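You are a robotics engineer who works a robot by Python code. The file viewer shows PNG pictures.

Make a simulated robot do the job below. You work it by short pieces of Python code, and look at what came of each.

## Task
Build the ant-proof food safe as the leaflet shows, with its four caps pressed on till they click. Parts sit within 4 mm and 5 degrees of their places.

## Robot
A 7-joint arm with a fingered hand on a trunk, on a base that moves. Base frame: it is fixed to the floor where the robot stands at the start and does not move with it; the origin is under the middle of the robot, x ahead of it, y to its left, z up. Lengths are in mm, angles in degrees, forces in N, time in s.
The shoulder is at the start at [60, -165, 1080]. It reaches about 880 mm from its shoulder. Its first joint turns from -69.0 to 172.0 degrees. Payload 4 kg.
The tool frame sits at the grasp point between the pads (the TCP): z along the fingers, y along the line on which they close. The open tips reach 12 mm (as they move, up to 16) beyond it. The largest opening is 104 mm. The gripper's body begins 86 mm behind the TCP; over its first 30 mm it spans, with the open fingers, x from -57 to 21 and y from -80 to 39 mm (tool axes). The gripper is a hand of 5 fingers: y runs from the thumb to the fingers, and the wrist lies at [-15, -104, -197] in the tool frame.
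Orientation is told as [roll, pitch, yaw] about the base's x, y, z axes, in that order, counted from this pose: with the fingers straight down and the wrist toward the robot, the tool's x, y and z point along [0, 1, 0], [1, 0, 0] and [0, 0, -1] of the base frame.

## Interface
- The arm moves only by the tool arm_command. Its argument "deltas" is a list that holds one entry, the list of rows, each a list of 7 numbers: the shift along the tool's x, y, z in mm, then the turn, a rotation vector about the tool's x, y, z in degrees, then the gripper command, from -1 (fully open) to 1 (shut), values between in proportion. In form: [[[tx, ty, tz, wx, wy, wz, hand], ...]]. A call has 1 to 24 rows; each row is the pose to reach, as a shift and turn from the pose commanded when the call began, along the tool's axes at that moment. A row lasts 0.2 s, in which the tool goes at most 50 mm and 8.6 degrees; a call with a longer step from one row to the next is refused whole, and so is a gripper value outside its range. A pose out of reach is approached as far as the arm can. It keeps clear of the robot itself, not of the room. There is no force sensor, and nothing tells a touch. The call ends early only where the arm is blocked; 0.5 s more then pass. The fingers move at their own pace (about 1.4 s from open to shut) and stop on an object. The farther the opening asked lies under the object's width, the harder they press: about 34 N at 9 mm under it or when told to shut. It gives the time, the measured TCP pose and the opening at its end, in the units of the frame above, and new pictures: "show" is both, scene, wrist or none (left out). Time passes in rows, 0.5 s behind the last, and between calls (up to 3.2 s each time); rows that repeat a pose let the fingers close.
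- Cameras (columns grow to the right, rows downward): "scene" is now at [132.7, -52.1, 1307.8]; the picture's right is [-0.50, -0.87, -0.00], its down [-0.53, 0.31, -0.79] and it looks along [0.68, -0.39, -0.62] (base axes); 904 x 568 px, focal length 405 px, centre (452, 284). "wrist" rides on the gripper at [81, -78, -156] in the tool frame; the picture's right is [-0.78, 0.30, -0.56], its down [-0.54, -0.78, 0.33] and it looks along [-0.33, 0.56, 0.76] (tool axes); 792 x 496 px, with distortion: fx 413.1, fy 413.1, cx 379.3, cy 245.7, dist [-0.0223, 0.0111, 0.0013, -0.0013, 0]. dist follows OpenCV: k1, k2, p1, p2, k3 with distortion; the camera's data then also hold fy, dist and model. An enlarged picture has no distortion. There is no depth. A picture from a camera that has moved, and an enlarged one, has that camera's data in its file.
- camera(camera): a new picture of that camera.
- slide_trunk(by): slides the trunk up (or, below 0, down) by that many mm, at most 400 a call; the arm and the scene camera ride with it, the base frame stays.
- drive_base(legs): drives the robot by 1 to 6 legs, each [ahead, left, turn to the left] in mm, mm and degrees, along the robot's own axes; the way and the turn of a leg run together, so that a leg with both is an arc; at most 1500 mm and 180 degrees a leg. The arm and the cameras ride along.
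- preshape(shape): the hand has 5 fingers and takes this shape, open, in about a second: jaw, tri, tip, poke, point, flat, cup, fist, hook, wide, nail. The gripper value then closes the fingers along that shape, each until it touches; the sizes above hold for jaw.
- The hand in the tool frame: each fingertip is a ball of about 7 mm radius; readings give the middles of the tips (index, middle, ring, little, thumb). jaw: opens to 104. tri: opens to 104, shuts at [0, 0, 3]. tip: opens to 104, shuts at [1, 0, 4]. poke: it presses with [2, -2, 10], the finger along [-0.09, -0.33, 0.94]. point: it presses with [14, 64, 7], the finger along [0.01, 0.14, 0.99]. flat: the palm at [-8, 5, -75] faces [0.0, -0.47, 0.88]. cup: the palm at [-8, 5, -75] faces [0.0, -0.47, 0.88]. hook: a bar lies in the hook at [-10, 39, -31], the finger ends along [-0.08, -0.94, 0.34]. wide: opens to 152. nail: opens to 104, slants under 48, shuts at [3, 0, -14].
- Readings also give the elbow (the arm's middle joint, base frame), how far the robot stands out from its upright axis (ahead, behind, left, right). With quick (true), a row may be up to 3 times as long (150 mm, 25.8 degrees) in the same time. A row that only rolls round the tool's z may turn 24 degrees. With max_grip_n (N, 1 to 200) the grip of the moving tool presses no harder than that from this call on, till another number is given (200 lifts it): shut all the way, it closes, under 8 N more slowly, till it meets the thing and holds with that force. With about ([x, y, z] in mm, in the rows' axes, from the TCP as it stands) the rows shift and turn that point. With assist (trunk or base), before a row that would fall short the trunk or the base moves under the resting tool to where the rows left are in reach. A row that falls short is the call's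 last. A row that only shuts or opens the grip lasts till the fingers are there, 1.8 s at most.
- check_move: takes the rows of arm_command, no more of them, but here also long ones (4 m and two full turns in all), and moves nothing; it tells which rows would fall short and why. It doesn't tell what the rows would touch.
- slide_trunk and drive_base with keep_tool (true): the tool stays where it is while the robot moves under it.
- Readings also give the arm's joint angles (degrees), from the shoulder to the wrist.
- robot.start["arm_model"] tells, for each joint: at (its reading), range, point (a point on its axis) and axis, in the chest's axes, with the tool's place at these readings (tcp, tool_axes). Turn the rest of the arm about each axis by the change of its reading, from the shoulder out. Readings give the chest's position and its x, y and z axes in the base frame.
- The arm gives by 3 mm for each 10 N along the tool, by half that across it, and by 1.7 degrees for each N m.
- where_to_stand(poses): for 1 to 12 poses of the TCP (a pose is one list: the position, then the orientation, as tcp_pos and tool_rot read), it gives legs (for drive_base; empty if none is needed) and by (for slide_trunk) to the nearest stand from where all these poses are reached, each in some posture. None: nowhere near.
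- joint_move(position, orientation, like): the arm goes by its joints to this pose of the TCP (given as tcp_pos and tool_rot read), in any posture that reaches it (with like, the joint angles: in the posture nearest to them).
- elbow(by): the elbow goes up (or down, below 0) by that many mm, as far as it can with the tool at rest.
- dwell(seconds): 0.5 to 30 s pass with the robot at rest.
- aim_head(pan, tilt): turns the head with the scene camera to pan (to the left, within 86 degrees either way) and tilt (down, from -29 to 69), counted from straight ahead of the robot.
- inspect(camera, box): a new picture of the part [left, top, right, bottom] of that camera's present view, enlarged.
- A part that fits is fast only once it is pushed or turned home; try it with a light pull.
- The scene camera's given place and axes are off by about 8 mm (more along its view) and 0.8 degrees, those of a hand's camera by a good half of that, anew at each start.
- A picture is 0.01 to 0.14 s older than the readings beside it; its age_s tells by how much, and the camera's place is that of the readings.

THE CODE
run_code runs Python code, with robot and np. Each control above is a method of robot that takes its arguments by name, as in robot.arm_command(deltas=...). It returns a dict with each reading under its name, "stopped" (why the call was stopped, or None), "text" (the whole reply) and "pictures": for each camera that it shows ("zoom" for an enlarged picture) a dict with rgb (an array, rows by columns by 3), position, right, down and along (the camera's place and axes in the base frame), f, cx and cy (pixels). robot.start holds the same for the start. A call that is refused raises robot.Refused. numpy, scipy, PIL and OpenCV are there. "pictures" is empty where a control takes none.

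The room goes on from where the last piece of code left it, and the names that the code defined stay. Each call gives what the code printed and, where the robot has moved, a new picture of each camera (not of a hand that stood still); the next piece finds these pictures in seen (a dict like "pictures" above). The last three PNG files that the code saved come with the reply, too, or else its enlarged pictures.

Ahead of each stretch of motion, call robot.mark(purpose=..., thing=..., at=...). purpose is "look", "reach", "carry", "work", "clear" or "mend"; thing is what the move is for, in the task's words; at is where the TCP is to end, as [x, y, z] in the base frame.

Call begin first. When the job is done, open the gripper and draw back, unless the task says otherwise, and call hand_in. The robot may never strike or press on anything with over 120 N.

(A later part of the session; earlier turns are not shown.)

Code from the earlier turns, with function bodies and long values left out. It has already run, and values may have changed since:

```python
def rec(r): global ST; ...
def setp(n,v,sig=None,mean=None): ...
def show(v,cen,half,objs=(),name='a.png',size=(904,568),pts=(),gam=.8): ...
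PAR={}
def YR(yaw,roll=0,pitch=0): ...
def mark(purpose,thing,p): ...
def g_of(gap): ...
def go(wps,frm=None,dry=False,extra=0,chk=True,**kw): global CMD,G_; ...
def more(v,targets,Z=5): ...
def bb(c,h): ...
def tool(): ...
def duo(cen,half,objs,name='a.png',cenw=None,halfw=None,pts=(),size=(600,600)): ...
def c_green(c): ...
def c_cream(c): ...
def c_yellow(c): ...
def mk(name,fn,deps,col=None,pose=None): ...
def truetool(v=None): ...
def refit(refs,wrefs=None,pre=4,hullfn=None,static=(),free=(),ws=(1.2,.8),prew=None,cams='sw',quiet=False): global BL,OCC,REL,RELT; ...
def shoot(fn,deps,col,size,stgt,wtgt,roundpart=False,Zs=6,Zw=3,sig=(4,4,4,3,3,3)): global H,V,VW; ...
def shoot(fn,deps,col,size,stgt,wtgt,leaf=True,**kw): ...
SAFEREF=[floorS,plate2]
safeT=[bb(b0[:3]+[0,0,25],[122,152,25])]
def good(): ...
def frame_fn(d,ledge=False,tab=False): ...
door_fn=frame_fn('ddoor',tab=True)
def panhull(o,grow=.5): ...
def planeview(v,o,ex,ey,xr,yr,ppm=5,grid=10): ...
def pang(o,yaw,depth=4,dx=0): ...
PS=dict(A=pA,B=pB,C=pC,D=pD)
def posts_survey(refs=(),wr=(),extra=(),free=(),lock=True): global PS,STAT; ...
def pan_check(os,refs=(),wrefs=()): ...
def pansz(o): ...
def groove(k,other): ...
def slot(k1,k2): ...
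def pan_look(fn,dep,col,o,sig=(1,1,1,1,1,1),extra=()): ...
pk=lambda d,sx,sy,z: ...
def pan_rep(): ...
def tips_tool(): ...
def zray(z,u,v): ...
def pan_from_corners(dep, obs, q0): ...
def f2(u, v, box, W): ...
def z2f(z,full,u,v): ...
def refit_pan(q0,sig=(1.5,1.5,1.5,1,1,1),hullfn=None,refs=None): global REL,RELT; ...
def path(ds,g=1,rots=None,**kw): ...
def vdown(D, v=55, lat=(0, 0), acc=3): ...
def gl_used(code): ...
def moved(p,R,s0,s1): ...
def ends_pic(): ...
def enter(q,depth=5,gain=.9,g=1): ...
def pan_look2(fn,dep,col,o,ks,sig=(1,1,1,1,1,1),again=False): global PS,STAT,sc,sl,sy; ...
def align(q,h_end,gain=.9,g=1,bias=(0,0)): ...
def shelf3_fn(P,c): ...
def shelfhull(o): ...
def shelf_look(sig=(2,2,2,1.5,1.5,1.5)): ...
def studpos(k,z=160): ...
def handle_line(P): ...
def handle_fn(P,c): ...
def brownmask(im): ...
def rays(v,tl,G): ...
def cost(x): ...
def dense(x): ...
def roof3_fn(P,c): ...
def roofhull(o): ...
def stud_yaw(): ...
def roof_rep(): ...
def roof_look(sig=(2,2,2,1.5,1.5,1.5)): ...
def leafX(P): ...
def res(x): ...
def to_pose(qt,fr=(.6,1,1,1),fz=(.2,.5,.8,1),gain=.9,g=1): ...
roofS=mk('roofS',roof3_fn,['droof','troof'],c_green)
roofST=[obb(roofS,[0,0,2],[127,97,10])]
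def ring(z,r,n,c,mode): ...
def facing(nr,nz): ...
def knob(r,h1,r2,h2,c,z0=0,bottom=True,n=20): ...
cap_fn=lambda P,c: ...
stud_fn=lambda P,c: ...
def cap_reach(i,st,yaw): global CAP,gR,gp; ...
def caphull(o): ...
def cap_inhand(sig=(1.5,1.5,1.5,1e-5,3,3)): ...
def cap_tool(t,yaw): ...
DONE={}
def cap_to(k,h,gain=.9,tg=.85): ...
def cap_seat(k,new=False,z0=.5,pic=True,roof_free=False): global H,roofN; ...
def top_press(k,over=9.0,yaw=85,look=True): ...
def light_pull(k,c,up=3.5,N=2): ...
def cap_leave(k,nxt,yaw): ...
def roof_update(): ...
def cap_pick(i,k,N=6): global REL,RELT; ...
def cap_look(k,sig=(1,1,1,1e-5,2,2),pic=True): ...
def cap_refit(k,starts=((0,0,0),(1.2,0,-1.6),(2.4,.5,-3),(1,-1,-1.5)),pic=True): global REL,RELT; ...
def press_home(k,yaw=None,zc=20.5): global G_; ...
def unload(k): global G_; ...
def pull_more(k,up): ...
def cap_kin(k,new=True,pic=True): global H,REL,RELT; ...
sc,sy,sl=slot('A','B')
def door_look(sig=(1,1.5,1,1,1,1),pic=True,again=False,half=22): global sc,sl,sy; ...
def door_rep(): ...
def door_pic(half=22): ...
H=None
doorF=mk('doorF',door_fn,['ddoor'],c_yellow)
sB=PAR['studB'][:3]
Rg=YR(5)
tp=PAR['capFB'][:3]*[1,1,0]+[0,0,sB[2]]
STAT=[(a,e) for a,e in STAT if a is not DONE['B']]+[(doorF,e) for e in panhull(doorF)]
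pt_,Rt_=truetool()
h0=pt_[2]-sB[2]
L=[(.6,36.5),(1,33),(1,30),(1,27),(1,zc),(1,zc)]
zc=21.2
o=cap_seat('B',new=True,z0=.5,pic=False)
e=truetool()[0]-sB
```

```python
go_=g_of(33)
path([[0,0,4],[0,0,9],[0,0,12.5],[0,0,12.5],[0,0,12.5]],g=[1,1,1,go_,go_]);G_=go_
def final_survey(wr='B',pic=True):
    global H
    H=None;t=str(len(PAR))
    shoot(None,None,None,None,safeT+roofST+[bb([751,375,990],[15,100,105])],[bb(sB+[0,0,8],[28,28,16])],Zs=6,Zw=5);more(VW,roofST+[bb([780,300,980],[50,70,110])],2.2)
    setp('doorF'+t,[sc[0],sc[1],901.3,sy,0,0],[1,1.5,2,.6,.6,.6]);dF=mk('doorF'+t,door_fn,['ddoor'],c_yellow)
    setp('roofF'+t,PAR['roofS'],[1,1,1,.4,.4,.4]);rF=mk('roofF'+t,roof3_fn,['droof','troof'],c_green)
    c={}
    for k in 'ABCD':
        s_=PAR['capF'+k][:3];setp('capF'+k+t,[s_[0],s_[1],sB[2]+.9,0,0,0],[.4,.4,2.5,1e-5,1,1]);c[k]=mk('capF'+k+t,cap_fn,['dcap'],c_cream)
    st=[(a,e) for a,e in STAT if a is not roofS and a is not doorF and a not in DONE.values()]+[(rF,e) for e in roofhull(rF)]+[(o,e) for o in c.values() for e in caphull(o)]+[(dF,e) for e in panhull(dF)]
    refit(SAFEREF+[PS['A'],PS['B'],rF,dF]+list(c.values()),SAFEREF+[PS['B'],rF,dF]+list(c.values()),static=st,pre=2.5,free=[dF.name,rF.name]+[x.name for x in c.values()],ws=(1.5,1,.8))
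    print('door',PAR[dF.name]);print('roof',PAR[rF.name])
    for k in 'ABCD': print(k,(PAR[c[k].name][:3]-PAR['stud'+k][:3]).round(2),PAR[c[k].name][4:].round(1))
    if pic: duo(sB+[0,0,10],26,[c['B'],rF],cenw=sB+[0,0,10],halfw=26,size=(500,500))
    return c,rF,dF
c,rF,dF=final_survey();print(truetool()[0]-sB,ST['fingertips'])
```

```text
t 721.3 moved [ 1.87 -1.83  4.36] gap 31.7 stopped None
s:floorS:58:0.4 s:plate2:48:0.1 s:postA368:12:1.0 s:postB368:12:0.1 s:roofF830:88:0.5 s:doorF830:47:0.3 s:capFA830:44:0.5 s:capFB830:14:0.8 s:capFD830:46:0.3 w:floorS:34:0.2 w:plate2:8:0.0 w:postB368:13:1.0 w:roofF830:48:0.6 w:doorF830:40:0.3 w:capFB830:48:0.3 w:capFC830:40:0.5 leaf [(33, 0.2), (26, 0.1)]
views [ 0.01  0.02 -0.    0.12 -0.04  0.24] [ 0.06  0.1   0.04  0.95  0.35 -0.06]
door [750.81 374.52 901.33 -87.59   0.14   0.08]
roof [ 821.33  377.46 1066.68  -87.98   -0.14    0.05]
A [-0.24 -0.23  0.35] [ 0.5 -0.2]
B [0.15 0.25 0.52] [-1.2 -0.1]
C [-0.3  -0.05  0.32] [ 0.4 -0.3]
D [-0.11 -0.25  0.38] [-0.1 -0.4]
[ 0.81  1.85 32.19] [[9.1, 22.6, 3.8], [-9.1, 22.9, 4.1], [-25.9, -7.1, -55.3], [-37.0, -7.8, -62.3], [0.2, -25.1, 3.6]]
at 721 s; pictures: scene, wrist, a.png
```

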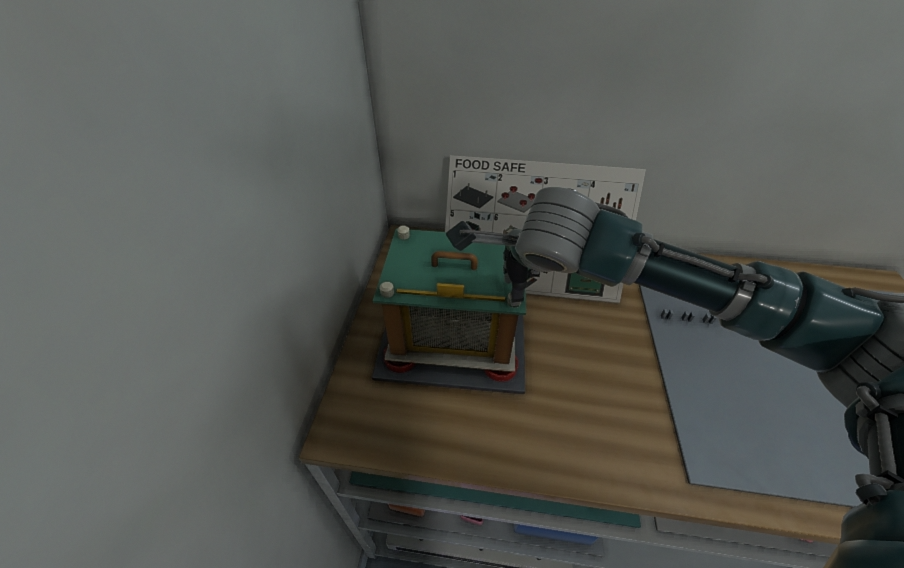

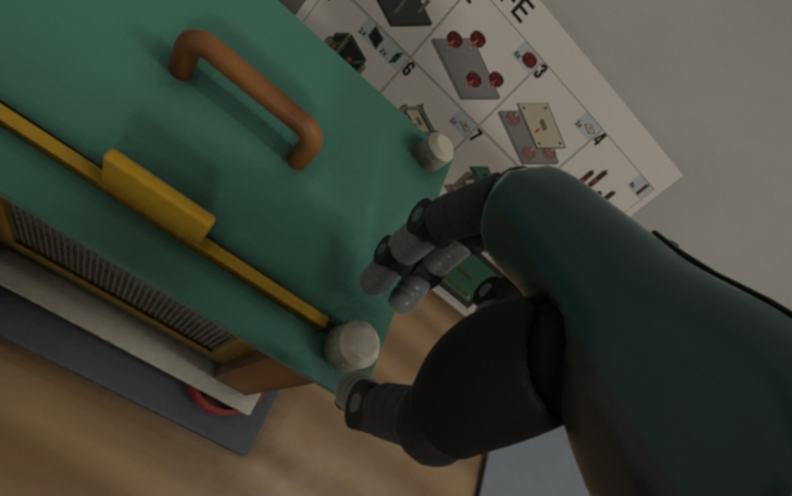

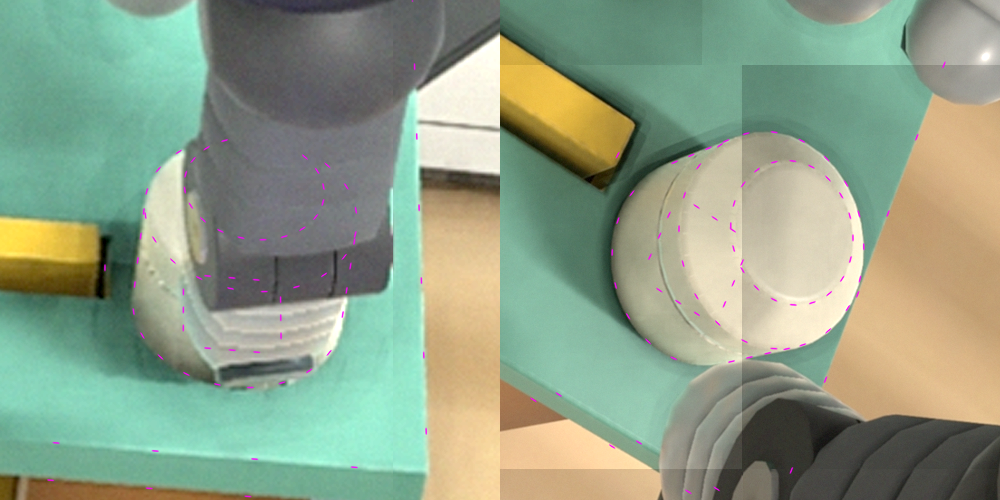

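```python
o=light_pull('B',PAR[c['B'].name][:3],up=5.5);print(PAR[roofN.name])
```

```text
t 722.4 moved [  0.07  -3.4  -15.64] gap 32.1 stopped None
gap 12.6 tips [[8.4, 14.5, 5.2], [-9.1, 14.3, 3.7], [-25.6, -7.2, -57.0], [-36.4, -8.1, -63.7], [0.3, -15.3, 2.8]] tcp [ 750.53  269.1  1083.07] None
s:floorS:58:0.4 s:plate2:47:0.2 s:postA368:12:0.8 s:postB368:12:0.1 s:roofN841:95:0.4 s:seat840:6:1.4 w:roofN841:44:0.4 w:seat840:37:0.7 leaf [(40, 0.1), (25, 0.2)]
views [ 0.    0.02 -0.   -0.   -0.04  0.21] [-0.07 -0.08 -0.01  1.2   0.77 -0.97]
cap [0.05 0.21 0.36] tilt [0.9 1. ] roof there 0.11 => cap over roof 0.25
t 724.8 moved [-1.29 -0.12  6.96] gap 11.9 stopped None
s:floorS:58:0.4 s:plate2:47:0.2 s:postA368:12:0.8 s:postB368:12:0.4 s:roofN845:92:0.4 s:seat844:10:1.2 w:roofN845:48:0.7 w:seat844:32:0.6 leaf [(38, 0.2), (29, 0.2)]
views [ 0.    0.04 -0.   -0.14 -0.11  0.2 ] [ 0.07 -0.07  0.03  0.89  1.08 -0.22]
cap [ 0.12 -0.59 -0.01] tilt [ 1.5 -0.3] roof there 0.3 => cap over roof -0.31
tool [-0.22 -1.31 17.  ] -> [-1.06 -1.39 23.19] [[9.1, 12.7, 5.1], [-9.0, 12.9, 3.1], [-25.6, -7.2, -57.0], [-36.3, -8.1, -65.5], [0.1, -13.5, 4.1]]
[ 820.93  377.15 1067.07  -88.06   -0.15   -0.04]
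at 725 s; pictures: scene, wrist, a.png
```

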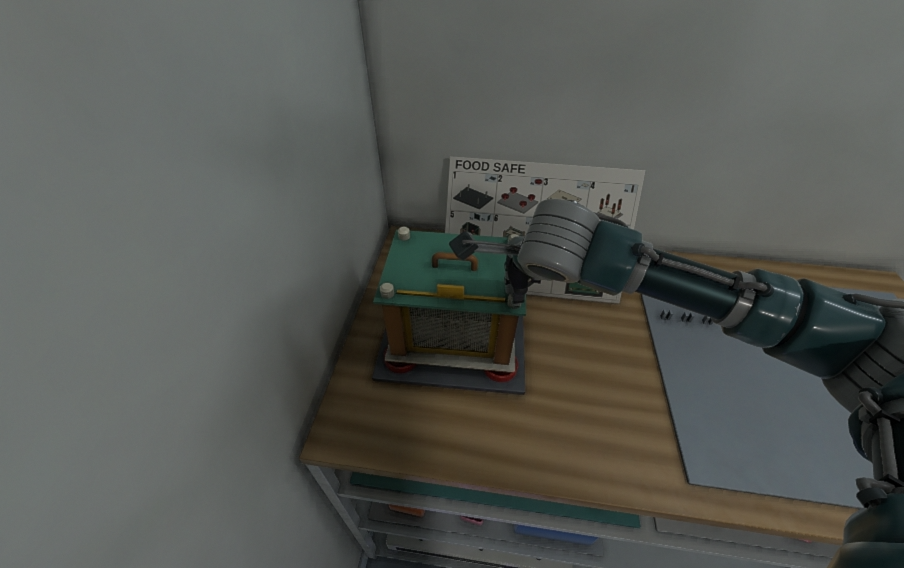

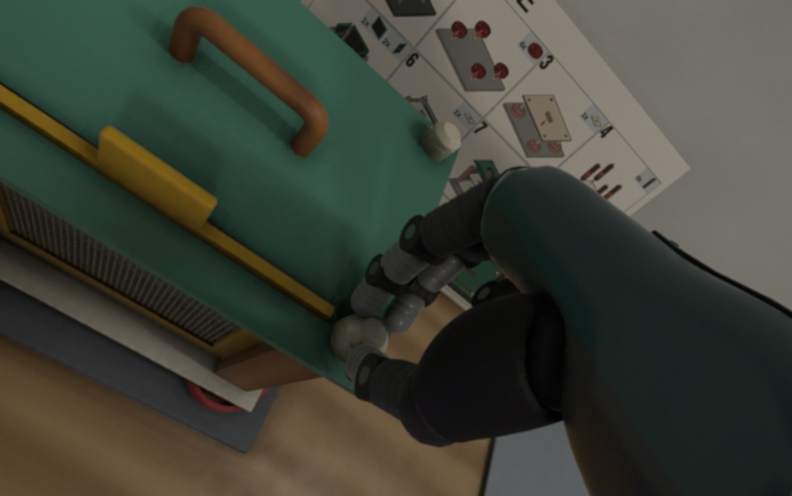

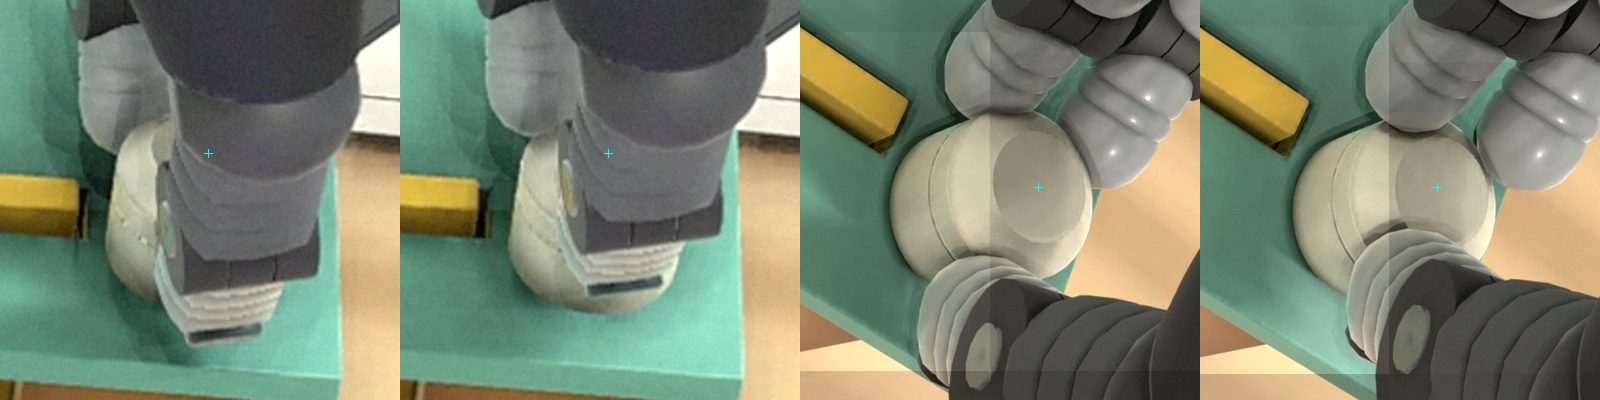

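```python
go_=g_of(35);nxt=[640,110,1170];mark('clear','cap',nxt)
p,R=tool()
path([[0,0,0],[0,0,2],[0,0,6]],g=go_,max_grip_n=2)
go([dict(p=p+[0,0,48],R=R,v=80,g=go_),dict(p=nxt,R=YR(15),v=170,g=-1)],max_grip_n=8)
c,rF,dF=final_survey()
show(V,[800,375,975],175,[],name='b.png',size=(1000,1000))
show(VW,[790,300,975],130,[],name='c.png',size=(800,800))
print(ST['finger_gap'])
```

```text
t 726.8 moved [-0.86  1.38  4.62] gap 35.2 stopped None
t 729.5 tcp [ 640.47  108.56 1169.59] err [ 0.47 -1.44 -0.41] rot err [ 0.18 -0.11 -0.18] gap 96.5 q [69, 92, -63, 137, 67, -67, 48] elb z 1349.0
s:floorS:57:0.3 s:plate2:47:0.2 s:postA368:12:0.7 s:postB368:12:0.3 s:roofF846:113:0.4 s:doorF846:47:0.2 s:capFA846:44:0.6 s:capFB846:44:0.5 s:capFC846:45:0.3 s:capFD846:47:0.4 w:floorS:69:0.7 w:plate2:3:0.3 w:postB368:18:0.4 w:roofF846:56:0.5 w:doorF846:28:0.2 w:capFB846:44:0.7 w:capFC846:46:0.3 leaf [(73, 0.2), (49, 0.2)]
views [-0.    0.03 -0.   -0.06 -0.16  0.32] [0.04 0.02 0.   0.96 0.19 0.56]
door [750.99 374.43 901.04 -87.7    0.12  -0.03]
roof [ 820.97  377.51 1067.04  -88.01   -0.16    0.04]
A [-0.27 -0.16  0.24] [ 0.3 -0. ]
B [-0.22  0.05  0.35] [-0.6  0.4]
C [-0.13 -0.15  0.3 ] [-0.2 -0.3]
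D [-0.13 -0.16  0.46] [-0.3 -0.4]
96.5
at 730 s; pictures: scene, wrist, a.png, b.png, c.png
```

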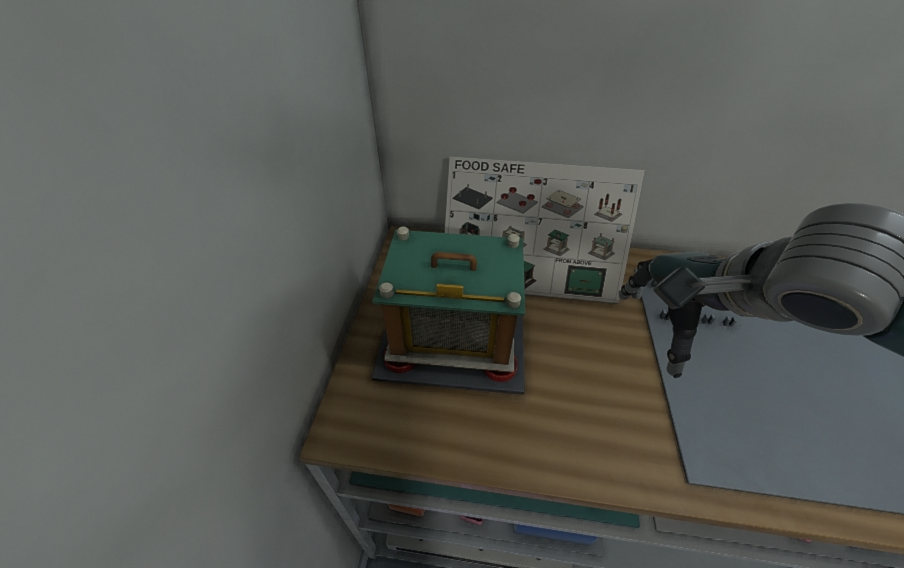

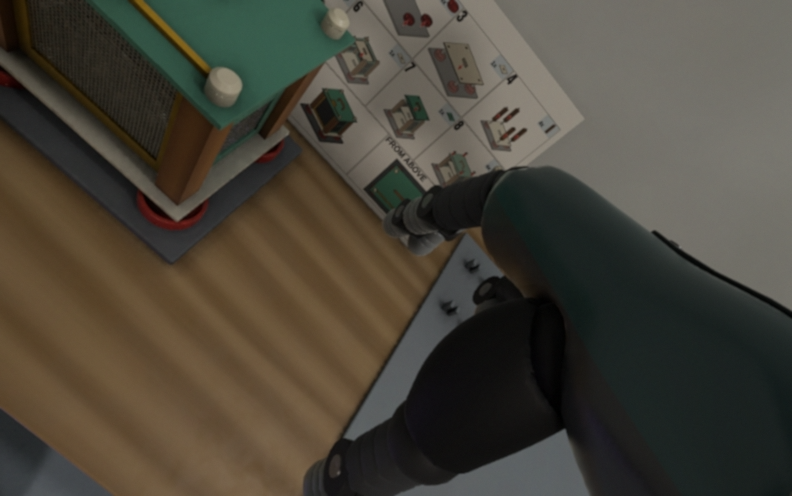

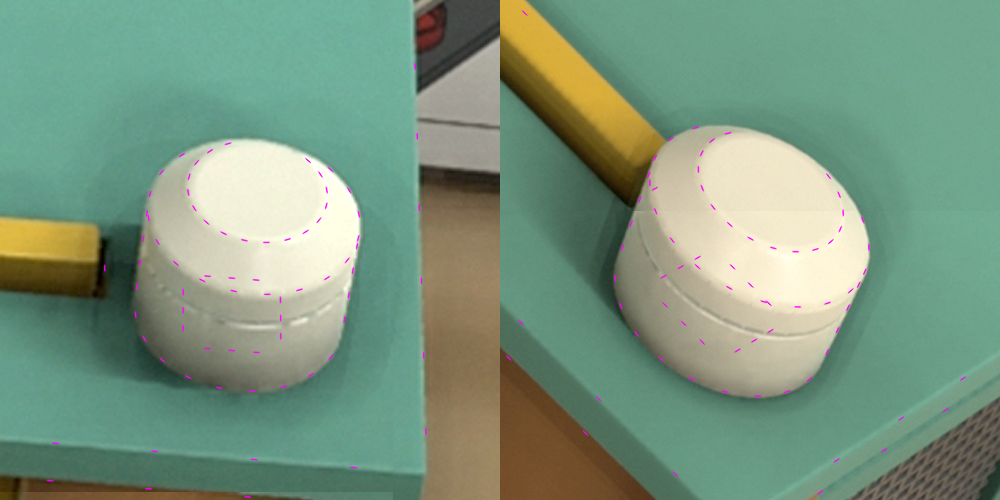

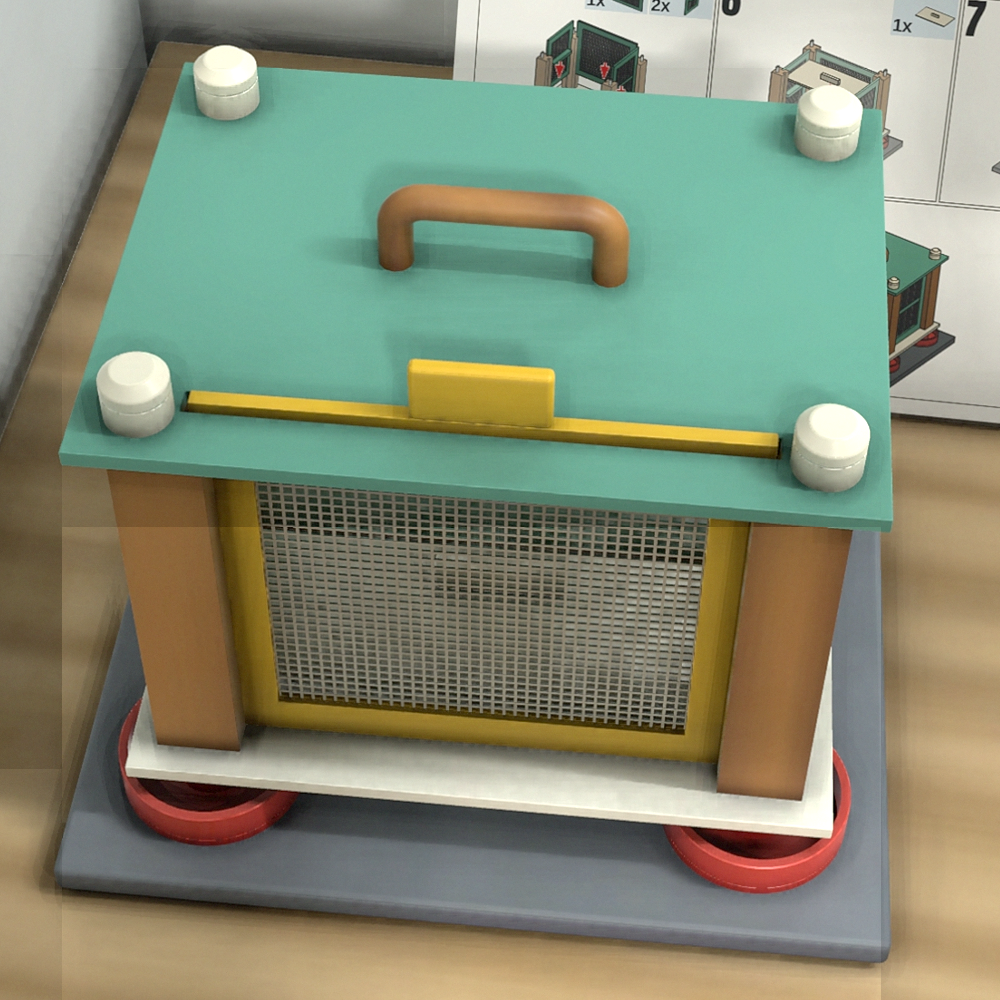

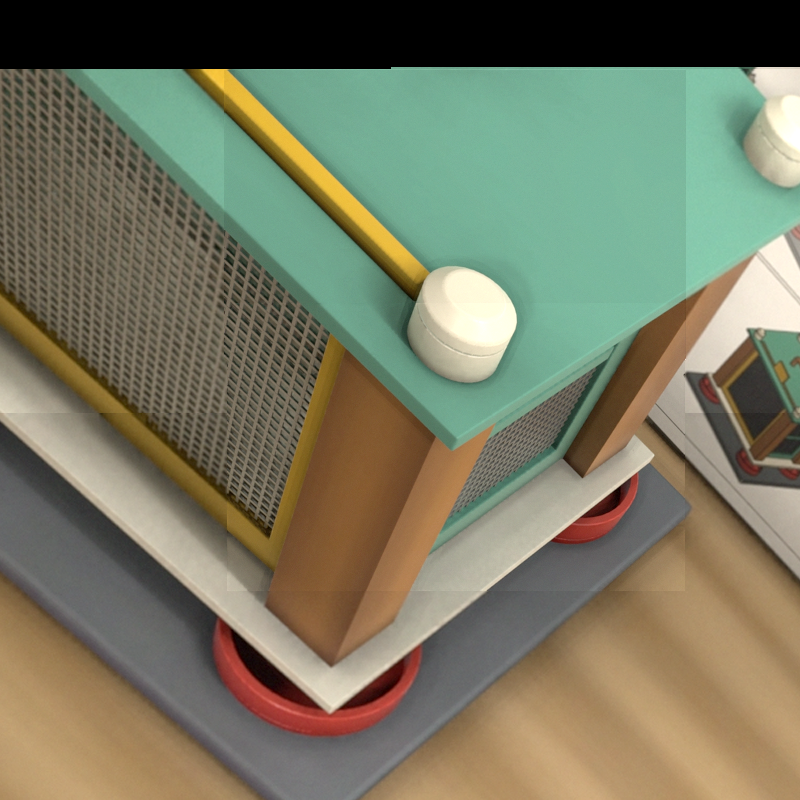

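Request:
hand_in()

```text
Handed in.
```

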